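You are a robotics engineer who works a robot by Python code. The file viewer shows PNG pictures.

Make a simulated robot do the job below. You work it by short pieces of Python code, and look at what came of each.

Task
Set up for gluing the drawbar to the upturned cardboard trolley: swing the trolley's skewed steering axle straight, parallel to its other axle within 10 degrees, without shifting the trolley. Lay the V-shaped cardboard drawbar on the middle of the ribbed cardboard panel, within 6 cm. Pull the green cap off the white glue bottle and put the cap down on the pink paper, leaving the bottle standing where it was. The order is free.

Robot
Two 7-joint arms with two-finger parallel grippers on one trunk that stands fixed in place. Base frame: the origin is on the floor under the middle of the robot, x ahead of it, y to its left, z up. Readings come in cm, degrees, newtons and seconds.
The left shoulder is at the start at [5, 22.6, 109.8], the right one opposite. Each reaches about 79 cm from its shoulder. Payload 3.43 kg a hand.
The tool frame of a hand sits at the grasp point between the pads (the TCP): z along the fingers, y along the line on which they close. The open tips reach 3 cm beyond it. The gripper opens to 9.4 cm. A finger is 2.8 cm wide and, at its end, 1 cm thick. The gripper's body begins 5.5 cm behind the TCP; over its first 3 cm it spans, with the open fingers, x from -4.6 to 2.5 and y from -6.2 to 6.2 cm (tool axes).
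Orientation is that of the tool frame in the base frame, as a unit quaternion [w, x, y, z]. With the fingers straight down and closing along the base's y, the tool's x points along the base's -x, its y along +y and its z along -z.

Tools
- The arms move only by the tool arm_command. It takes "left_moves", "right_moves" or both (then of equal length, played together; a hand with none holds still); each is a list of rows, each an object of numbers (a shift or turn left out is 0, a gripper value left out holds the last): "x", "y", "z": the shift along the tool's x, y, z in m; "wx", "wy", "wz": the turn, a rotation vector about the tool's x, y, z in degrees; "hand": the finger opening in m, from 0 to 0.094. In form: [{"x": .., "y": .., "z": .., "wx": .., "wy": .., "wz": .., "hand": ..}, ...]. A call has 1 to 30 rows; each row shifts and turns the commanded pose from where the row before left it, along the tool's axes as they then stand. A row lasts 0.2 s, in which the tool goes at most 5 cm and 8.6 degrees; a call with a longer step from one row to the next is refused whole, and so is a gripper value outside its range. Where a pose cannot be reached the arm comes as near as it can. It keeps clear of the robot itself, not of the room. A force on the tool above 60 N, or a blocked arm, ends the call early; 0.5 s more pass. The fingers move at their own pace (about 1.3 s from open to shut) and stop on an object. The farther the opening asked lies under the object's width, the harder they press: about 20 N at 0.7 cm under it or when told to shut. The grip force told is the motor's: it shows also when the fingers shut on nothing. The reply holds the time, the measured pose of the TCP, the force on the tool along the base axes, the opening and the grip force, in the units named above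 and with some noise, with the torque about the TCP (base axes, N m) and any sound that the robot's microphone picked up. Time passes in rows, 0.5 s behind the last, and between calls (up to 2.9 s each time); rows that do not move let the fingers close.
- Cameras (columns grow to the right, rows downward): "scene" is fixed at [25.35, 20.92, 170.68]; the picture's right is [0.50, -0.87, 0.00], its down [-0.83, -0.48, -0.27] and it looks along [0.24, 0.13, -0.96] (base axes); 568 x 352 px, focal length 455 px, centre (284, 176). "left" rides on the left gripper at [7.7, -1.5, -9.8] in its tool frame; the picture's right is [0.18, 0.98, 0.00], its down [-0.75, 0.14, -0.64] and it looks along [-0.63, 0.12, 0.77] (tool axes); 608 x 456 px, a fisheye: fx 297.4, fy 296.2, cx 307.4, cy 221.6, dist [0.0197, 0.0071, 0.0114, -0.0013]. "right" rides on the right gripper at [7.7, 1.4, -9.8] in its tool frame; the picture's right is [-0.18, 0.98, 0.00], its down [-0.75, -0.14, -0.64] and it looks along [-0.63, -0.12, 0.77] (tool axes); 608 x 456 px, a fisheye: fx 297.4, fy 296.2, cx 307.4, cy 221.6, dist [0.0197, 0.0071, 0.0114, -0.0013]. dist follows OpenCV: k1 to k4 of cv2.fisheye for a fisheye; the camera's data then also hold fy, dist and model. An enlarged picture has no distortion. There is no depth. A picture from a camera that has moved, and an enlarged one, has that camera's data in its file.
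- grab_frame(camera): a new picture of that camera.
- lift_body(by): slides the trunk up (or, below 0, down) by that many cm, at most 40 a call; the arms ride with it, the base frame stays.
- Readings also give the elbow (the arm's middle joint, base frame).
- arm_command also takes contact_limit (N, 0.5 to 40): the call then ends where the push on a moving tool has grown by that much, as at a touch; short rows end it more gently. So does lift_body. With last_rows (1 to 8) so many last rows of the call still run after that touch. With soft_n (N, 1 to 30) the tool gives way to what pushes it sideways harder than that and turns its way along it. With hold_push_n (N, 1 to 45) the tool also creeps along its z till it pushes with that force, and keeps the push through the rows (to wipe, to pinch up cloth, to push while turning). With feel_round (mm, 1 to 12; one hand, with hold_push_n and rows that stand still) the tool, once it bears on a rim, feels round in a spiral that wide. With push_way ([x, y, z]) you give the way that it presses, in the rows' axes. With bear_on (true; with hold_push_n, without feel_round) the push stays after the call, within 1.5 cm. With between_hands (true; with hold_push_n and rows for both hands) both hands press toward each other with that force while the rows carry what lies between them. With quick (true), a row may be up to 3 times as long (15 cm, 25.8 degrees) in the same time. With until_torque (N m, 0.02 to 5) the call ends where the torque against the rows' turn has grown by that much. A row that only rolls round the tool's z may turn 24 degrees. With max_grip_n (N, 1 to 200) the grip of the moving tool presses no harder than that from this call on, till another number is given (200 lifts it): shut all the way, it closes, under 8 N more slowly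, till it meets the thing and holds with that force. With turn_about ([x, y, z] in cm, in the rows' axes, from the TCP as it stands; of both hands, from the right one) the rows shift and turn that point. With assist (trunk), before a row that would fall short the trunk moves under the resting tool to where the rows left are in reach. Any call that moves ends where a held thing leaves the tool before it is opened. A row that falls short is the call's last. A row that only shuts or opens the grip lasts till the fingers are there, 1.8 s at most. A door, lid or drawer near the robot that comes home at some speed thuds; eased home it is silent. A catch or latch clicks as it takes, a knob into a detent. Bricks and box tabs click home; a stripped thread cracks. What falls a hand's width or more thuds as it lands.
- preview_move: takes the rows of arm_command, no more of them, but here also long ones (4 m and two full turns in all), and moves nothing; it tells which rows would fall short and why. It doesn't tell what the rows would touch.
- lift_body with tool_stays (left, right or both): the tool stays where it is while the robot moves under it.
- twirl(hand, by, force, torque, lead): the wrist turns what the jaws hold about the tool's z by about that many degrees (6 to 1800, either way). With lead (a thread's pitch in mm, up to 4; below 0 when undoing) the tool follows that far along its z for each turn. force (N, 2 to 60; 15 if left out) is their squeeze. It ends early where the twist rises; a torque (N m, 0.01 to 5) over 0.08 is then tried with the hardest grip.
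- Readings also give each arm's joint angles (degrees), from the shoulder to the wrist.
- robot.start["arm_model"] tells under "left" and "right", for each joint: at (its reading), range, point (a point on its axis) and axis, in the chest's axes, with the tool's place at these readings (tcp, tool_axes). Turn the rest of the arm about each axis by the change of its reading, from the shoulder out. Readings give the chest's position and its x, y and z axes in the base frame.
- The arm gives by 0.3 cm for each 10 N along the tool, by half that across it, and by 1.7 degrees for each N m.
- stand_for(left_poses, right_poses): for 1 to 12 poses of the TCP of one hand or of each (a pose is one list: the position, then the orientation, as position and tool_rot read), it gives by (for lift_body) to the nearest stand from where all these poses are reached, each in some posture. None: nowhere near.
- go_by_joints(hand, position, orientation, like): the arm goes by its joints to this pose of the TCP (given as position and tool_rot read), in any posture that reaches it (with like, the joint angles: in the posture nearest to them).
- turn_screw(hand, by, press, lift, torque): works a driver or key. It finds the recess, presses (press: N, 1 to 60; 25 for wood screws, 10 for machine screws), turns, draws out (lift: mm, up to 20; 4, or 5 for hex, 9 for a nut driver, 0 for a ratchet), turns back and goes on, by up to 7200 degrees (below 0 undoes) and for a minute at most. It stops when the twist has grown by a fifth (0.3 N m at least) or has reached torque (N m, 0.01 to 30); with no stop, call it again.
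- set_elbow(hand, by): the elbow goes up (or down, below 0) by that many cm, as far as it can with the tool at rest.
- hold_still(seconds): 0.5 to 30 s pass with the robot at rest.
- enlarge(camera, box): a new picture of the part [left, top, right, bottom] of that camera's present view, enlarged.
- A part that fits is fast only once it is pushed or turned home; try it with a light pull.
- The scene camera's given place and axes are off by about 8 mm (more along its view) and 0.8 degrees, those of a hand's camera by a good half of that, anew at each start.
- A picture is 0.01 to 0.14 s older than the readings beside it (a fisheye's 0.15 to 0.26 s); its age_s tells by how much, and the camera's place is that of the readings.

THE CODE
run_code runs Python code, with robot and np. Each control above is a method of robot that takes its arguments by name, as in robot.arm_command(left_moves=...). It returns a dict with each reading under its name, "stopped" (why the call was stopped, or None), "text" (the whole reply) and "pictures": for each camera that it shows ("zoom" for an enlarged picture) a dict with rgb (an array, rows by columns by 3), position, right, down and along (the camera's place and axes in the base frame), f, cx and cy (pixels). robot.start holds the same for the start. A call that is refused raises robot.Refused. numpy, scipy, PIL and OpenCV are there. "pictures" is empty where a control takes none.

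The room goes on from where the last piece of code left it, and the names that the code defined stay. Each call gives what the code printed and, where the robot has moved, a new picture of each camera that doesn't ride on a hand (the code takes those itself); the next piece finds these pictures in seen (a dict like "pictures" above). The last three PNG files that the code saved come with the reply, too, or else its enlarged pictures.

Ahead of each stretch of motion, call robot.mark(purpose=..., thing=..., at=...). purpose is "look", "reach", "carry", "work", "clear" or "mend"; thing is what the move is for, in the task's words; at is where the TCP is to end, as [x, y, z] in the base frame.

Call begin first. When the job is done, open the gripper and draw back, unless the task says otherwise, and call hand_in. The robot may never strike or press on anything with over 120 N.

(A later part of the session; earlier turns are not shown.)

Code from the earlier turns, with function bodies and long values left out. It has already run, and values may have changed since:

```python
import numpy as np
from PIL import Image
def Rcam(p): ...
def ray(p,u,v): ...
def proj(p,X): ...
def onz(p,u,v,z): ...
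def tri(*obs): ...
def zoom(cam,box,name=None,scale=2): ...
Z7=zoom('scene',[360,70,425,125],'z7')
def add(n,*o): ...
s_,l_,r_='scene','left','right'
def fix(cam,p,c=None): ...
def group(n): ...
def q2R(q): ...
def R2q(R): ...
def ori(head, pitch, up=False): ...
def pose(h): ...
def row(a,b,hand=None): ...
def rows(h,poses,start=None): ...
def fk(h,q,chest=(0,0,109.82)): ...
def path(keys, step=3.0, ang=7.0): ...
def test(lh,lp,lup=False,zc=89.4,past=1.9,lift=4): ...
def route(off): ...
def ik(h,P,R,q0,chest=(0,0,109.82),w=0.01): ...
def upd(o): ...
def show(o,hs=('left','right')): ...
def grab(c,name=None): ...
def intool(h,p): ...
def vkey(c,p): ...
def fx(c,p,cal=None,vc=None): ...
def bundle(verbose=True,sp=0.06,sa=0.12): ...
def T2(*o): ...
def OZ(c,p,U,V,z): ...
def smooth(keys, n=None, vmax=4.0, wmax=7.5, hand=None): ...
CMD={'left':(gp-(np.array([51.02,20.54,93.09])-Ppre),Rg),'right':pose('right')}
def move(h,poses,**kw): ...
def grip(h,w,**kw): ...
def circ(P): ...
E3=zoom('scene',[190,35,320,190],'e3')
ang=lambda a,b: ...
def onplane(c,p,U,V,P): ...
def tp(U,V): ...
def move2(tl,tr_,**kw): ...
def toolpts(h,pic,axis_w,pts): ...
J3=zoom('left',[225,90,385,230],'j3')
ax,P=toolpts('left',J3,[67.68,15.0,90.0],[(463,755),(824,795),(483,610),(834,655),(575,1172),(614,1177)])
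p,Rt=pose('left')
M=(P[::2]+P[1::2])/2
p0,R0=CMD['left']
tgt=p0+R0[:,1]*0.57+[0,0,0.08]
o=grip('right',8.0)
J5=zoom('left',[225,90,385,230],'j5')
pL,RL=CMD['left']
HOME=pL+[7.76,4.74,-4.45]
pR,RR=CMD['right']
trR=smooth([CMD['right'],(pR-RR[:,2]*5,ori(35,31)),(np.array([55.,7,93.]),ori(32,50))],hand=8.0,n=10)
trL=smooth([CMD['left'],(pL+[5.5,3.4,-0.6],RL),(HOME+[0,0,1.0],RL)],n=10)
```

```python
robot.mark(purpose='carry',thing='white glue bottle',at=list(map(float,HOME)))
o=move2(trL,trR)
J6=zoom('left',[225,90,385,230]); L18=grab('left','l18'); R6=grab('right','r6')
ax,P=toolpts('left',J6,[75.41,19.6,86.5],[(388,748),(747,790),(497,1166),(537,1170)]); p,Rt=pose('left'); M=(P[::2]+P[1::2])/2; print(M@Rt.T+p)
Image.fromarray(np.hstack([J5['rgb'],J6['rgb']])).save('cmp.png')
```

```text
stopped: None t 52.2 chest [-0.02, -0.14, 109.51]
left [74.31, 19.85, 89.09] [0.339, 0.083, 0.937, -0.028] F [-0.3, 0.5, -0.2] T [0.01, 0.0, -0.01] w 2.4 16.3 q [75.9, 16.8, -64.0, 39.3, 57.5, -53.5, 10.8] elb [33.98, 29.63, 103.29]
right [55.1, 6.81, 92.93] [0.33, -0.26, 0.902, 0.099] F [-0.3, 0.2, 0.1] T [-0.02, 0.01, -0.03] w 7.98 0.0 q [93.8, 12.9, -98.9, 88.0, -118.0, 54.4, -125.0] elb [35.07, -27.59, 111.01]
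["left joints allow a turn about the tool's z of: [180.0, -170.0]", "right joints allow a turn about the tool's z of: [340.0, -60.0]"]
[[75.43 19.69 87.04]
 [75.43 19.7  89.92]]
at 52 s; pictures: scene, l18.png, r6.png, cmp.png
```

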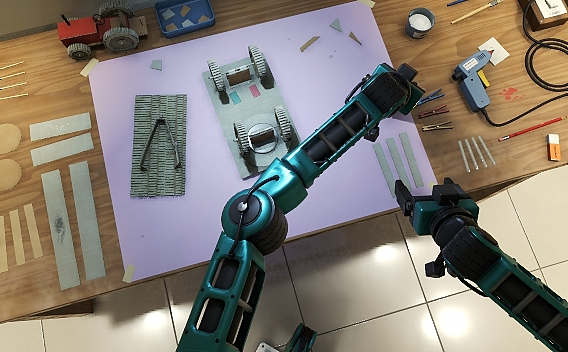

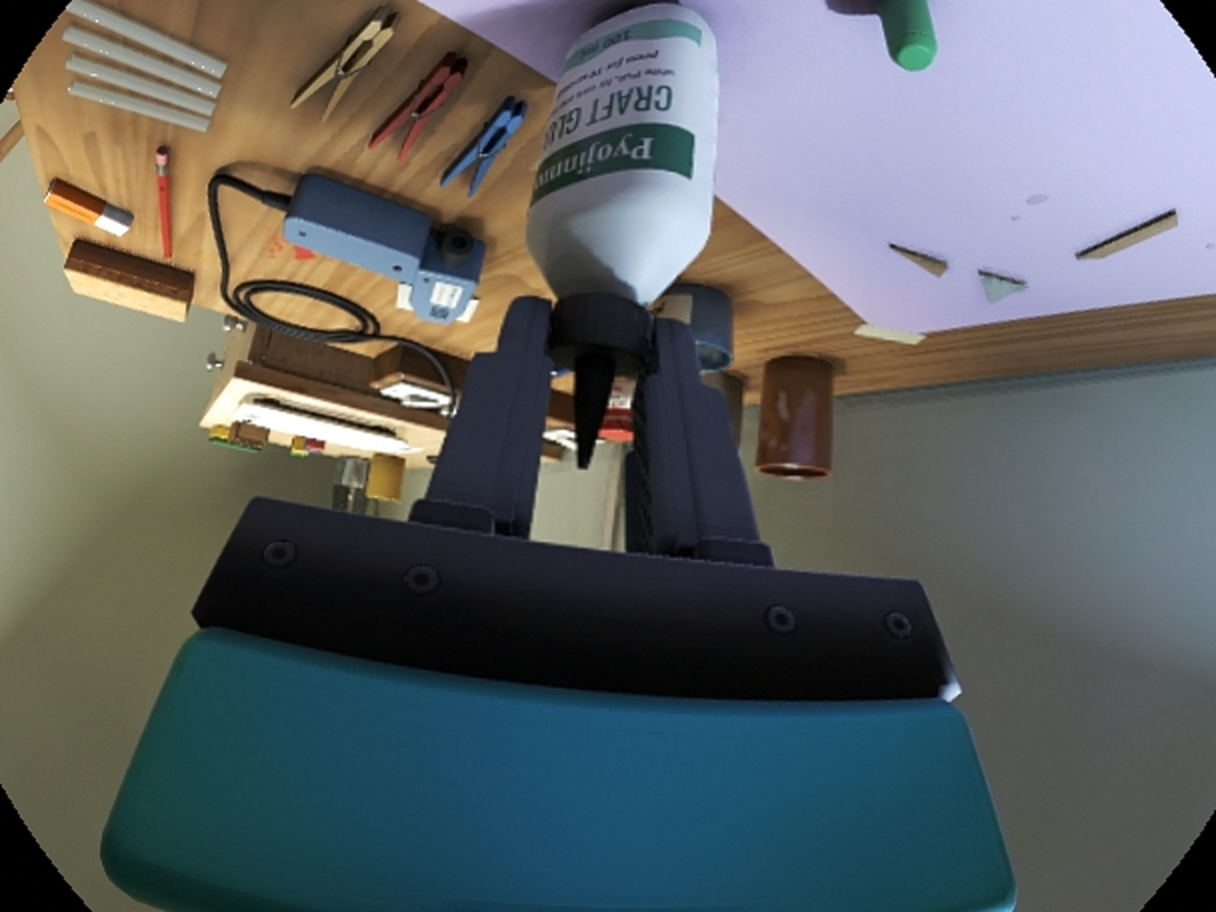

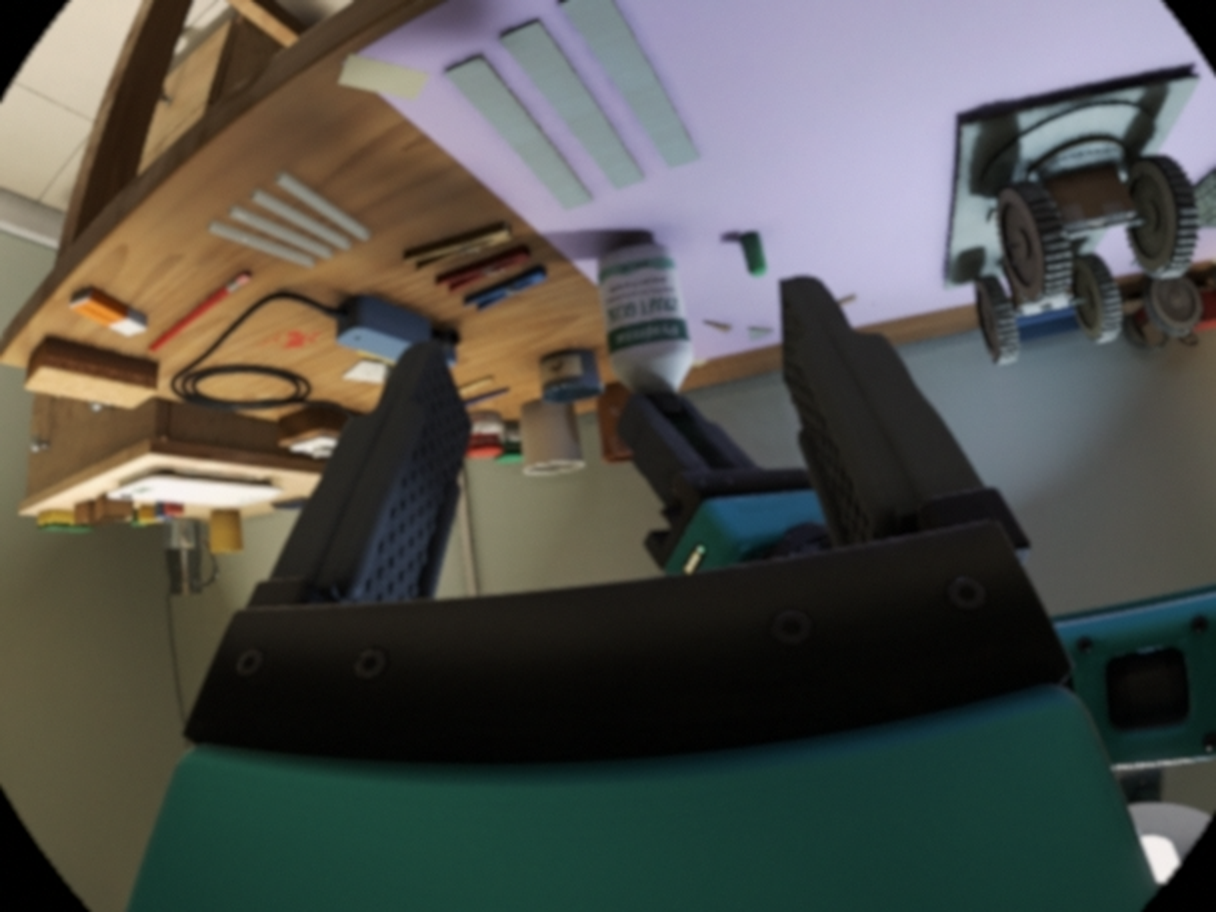

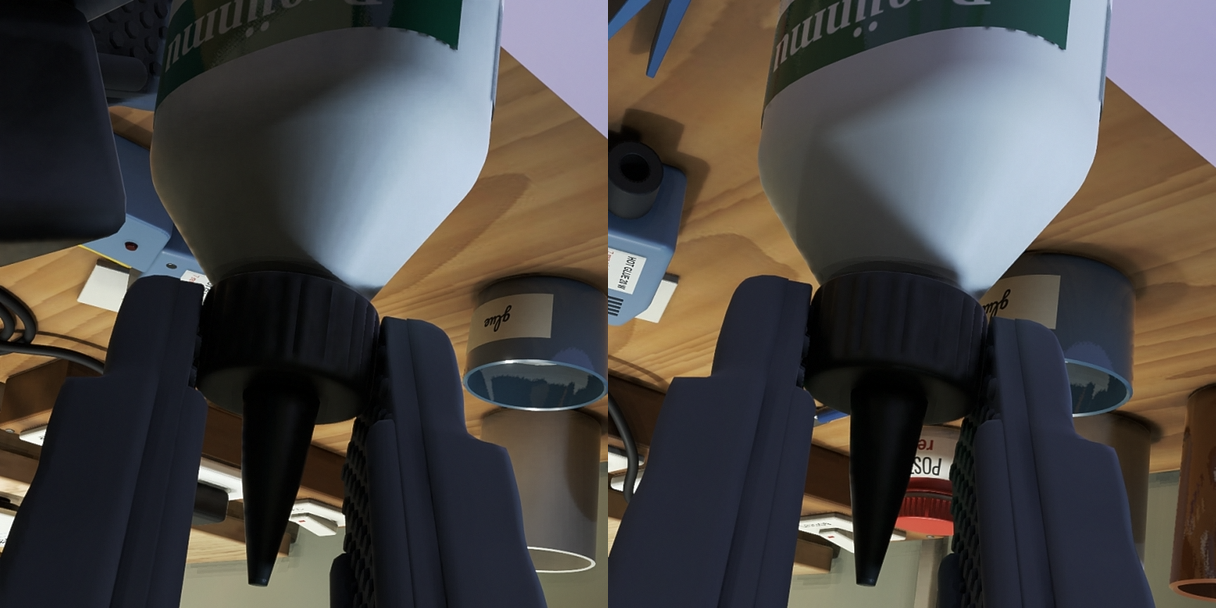

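```python
p0,R0=CMD['left']
o=move('left',[(p0+np.array([0,-0.06*min(1,dz/0.6),-dz]),R0) for dz in (0.35,0.6,0.78,0.92,1.04,1.16,1.28,1.4)],contact_limit=3)
L19=grab('left','l19'); K1=zoom('right',[280,100,400,220],'k1')
```

```text
stopped: stopped in row 8 (left hand): the force on the tool changed by as much as was asked; the commanded pose now lies on the row's line, as far along as the tool got t 54.5 chest [-0.03, -0.14, 109.5]
left [74.41, 19.75, 88.07] [0.341, 0.084, 0.936, -0.028] F [-0.3, 0.5, 0.6] T [0.01, -0.05, -0.02] w 2.4 16.5 q [74.9, 16.3, -63.8, 38.2, 57.2, -52.2, 10.4] elb [34.21, 29.07, 102.55]
["left joints allow a turn about the tool's z of: [180.0, -170.0]", "stopped in row 8 (left hand): the force on the tool changed by as much as was asked; the commanded pose now lies on the row's line, as far along as the tool got"]
at 55 s; pictures: scene, l19.png, k1.png
```

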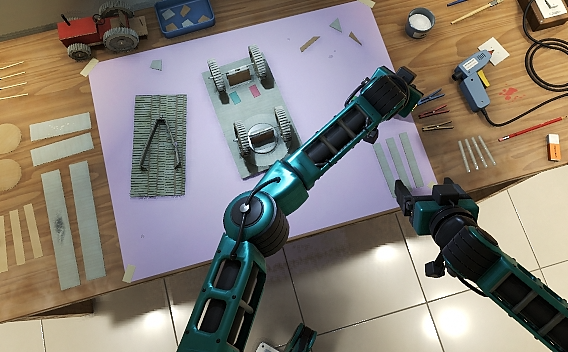

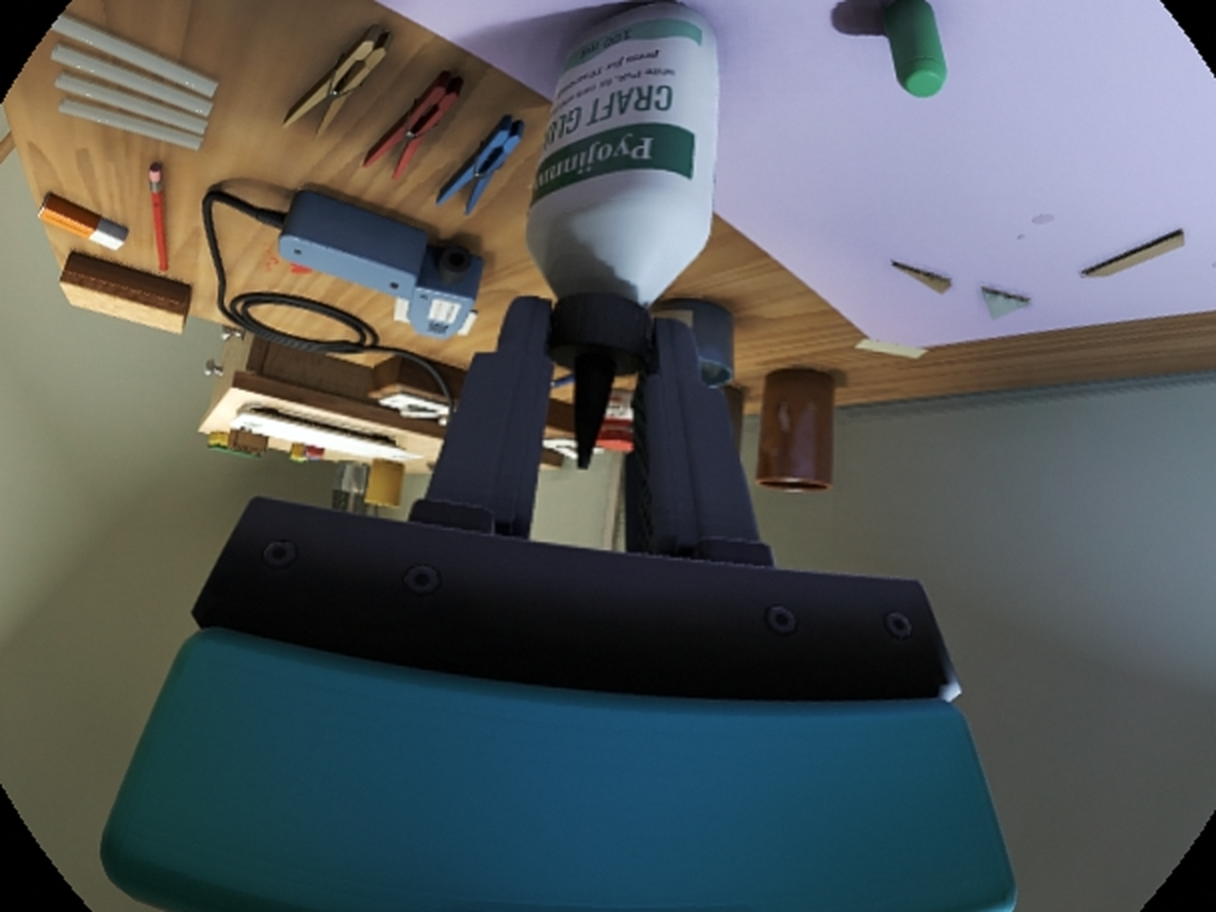

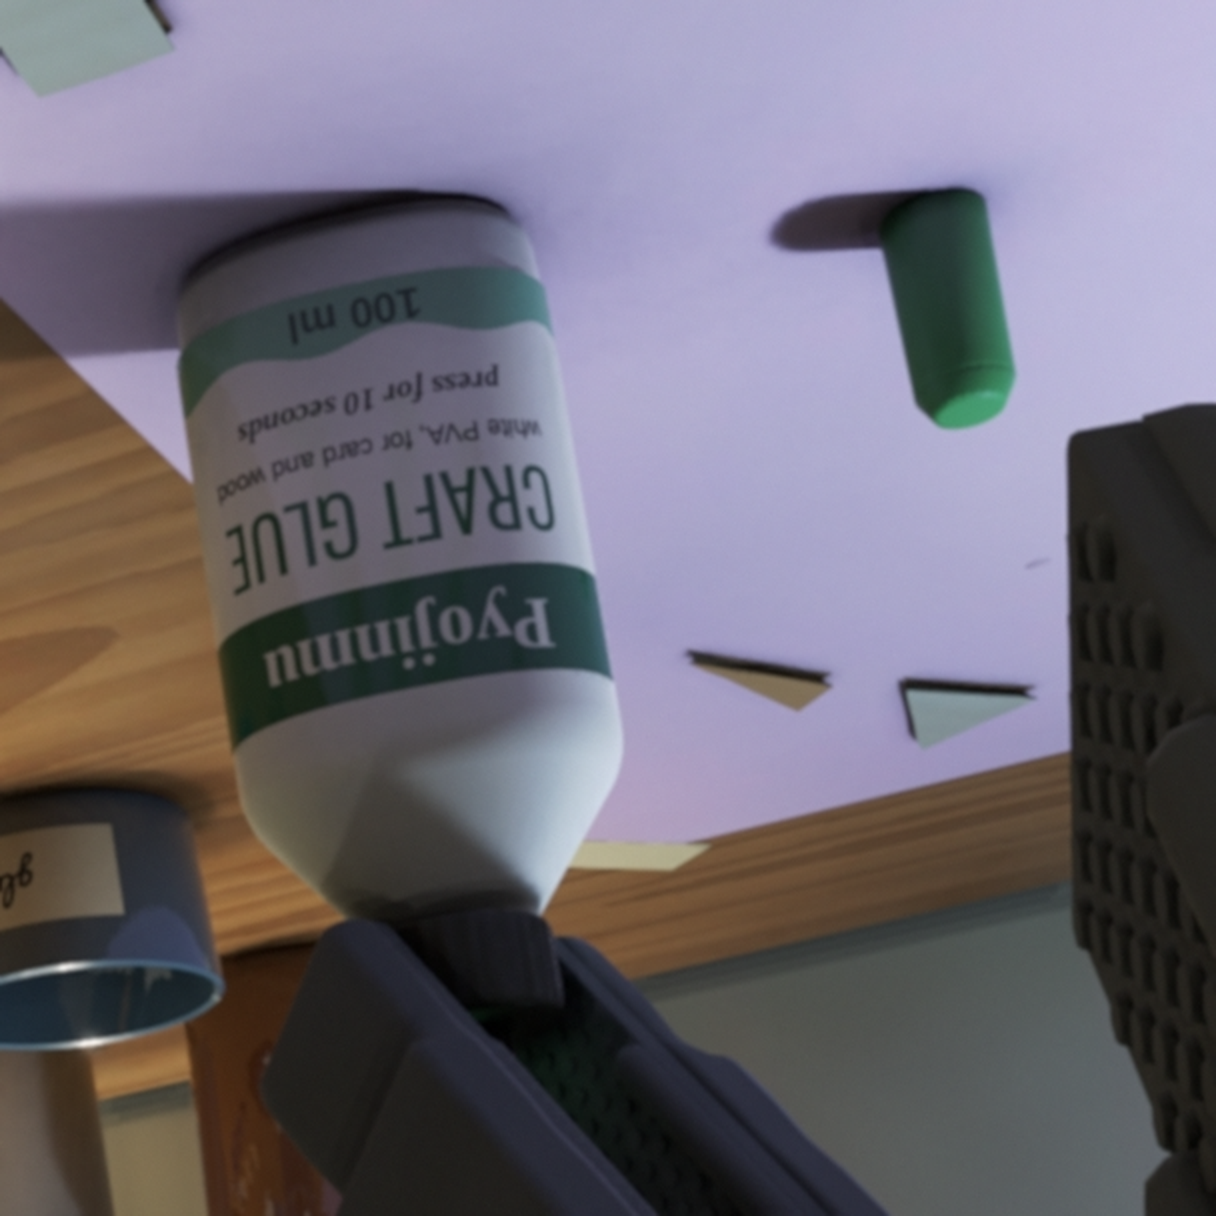

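```python
p0,R0=CMD['left']; END=np.array([57.,25.,101.])
tr=smooth([CMD['left'],(p0-R0[:,2]*6,R0),(END,ori(-12,58))],hand=6.0)
pv=robot.preview_move(left_moves=rows('left',tr,CMD['left']))['text']; print(pv)
if pv.startswith('every'):
    robot.mark(purpose='clear',thing='white glue bottle',at=list(map(float,END)))
    o=grip('left',5.0); o=move('left',tr)
    N1=zoom('scene',[360,70,425,125],'n1'); N2=zoom('scene',[120,35,320,205],'n2'); L20=grab('left','l20')
```

```text
every row is in reach
stopped: None t 55.3 chest [-0.03, -0.14, 109.51]
left [74.4, 19.76, 88.06] [0.339, 0.082, 0.937, -0.028] F [-1.0, 0.2, 0.1] T [0.04, 0.0, 0.01] w 4.99 0.1 q [74.9, 16.3, -63.8, 38.2, 57.2, -52.2, 10.4] elb [34.21, 29.07, 102.55]
["left joints allow a turn about the tool's z of: [180.0, -170.0]"]
stopped: None t 57.3 chest [-0.01, 0.01, 109.67]
left [57.04, 25.03, 100.89] [0.275, 0.099, 0.956, -0.029] F [-0.7, -0.1, -0.3] T [0.0, 0.03, 0.01] w 6.0 0.0 q [76.7, 48.8, -57.5, 95.8, 67.2, -85.0, 28.7] elb [25.85, 44.21, 105.94]
["left joints allow a turn about the tool's z of: [200.0, -170.0]"]
at 57 s; pictures: scene, n1.png, n2.png, l20.png
```

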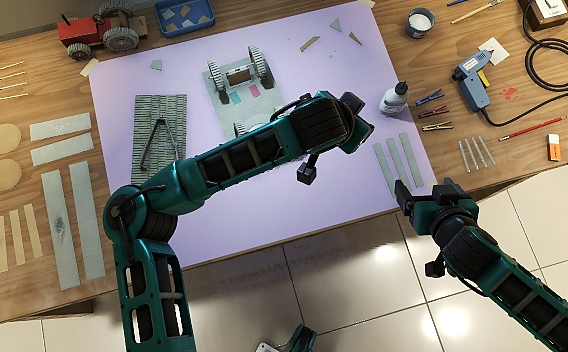

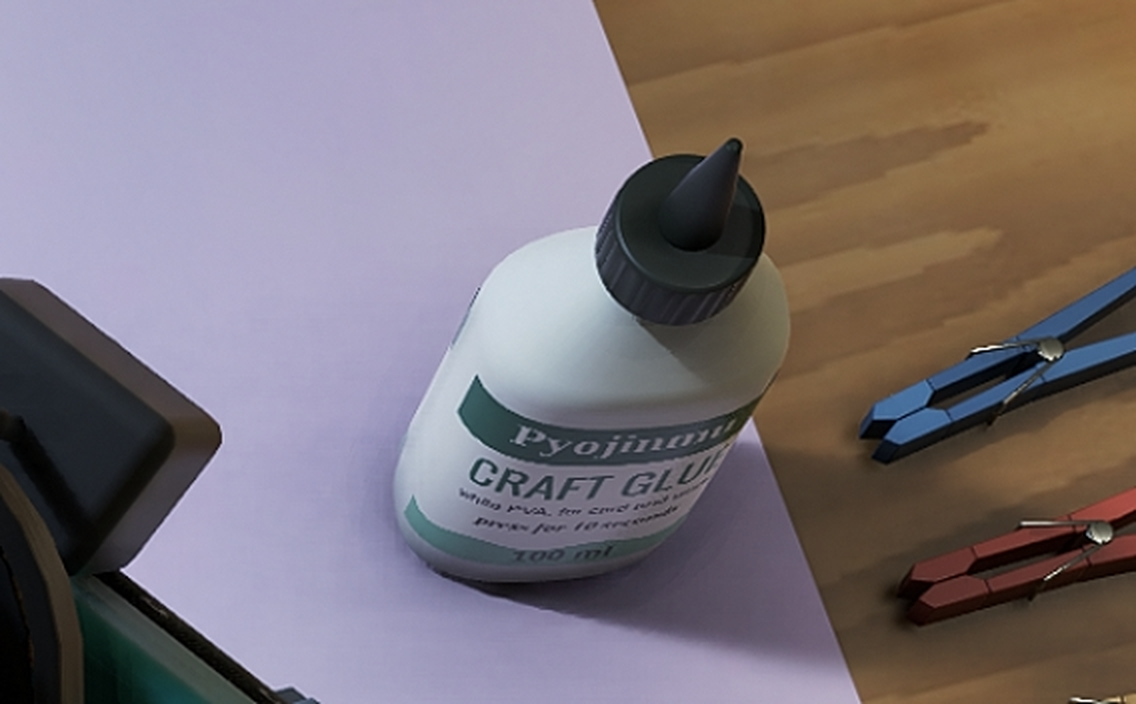

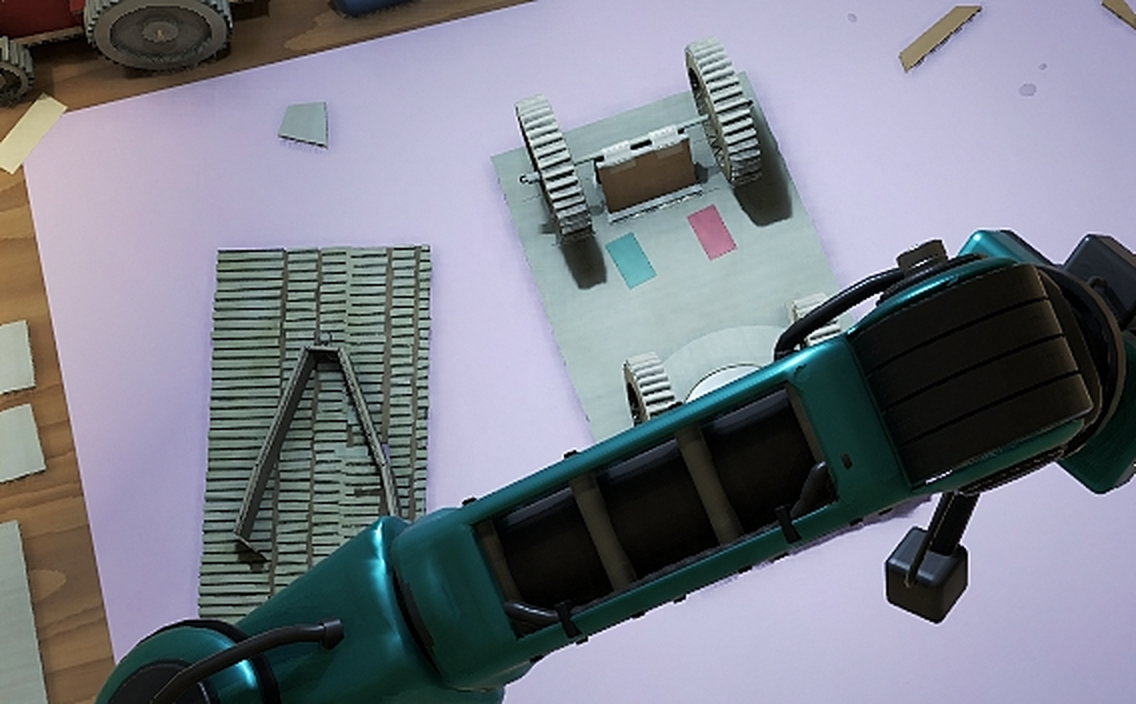

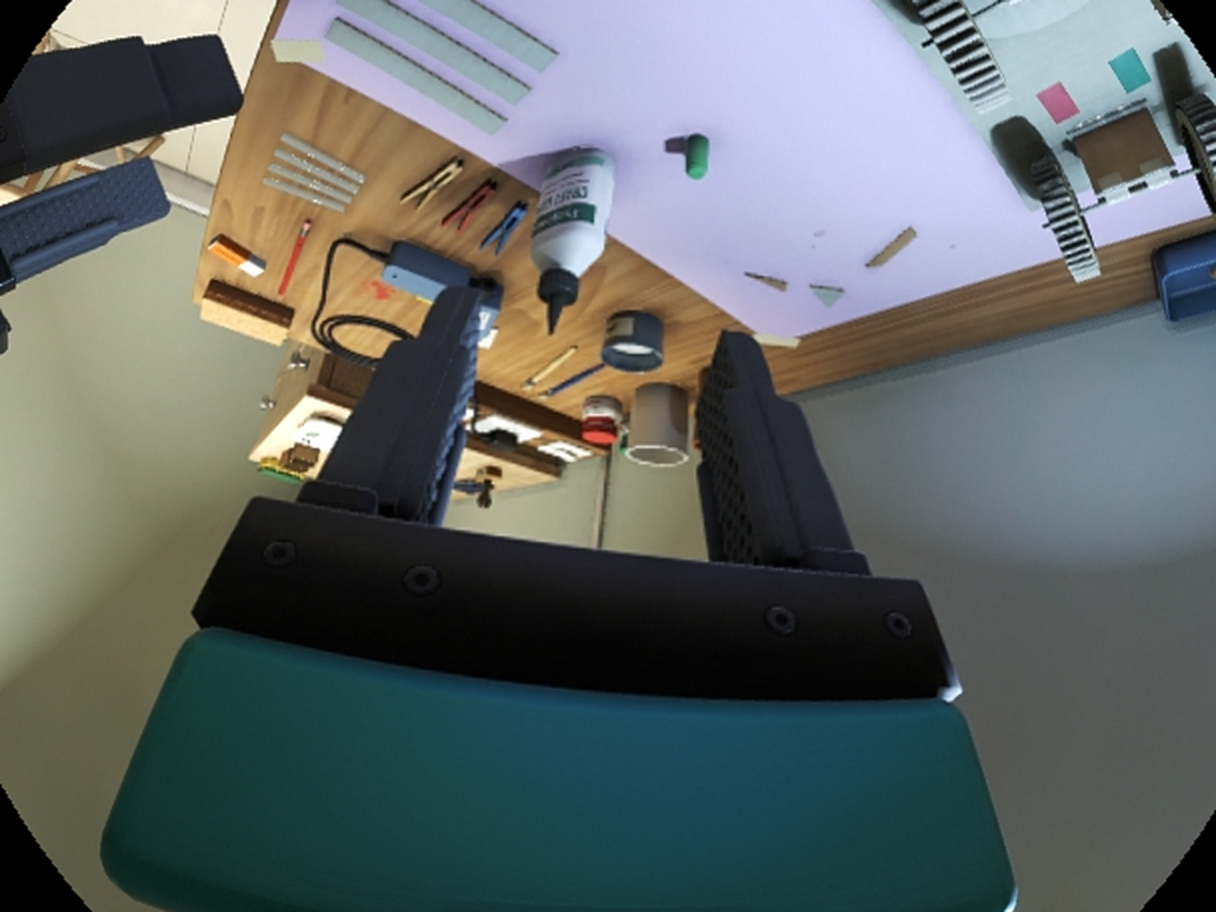

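```python
N3=zoom('right',[455,20,608,200],'n3')
print('bottle shift',OZ(s_,N1,476,375,81.9)-OZ(s_,Z7,478,384,81.9))
print('front wheel tops now/earlier',OZ(s_,N2,645,354,83)[:2],OZ(s_,E3,491,388,83)[:2])
```

```text
bottle shift [0.13 0.1  0.  ]
front wheel tops now/earlier [53.32 46.27] [53.27 46.38]
at 57 s; pictures: n3.png
```

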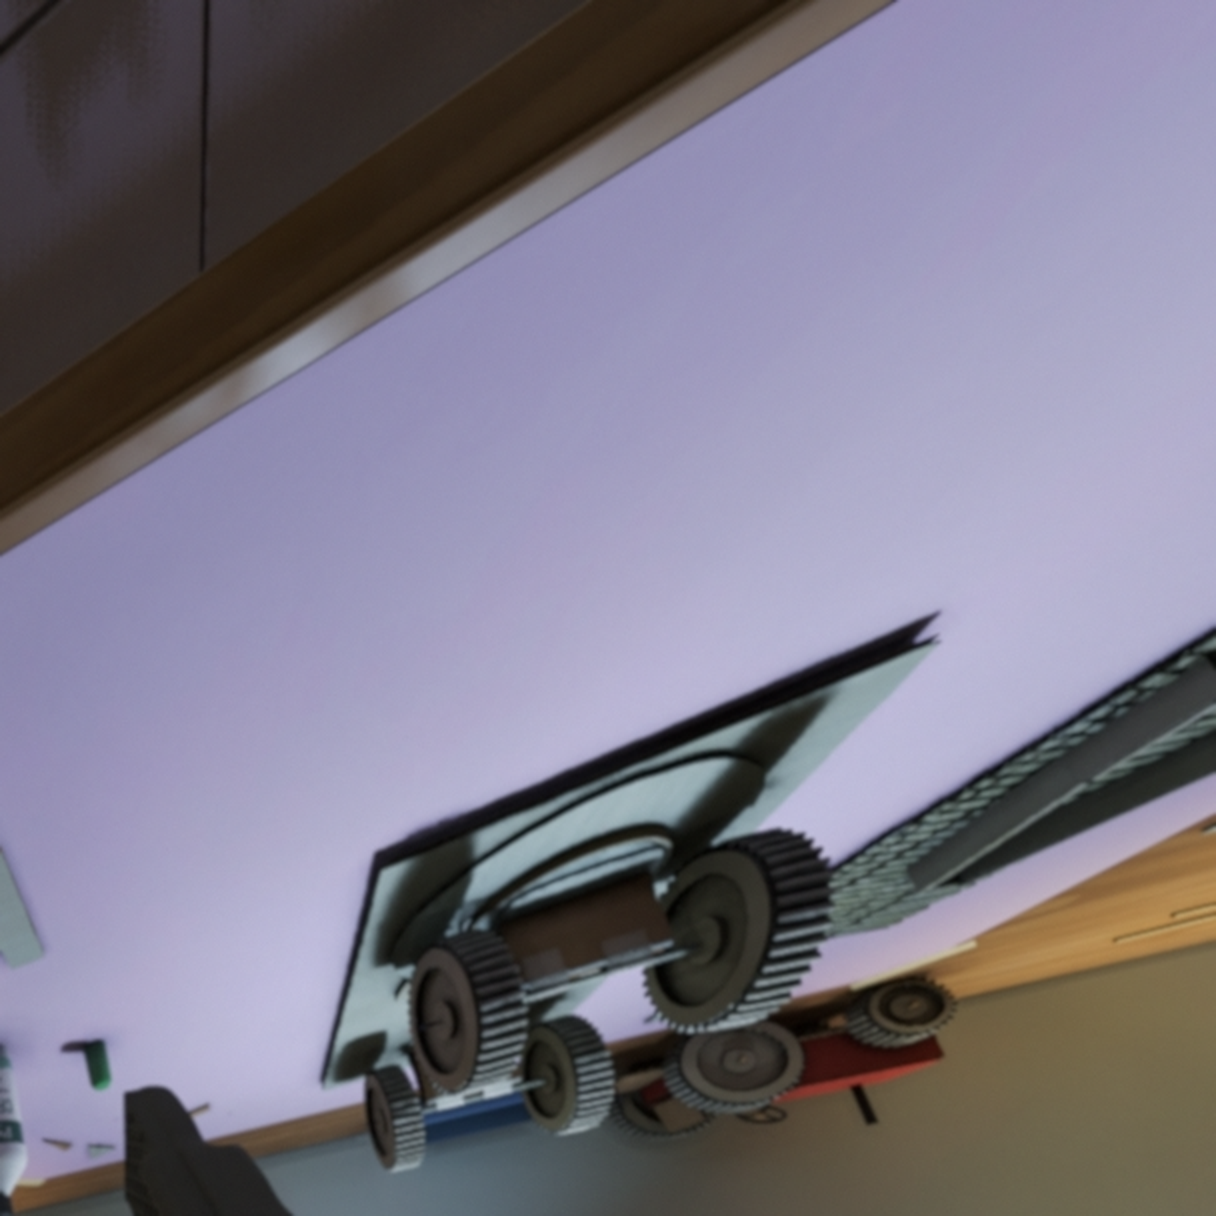

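Request:
hand_in()

```text
Handed in.
```

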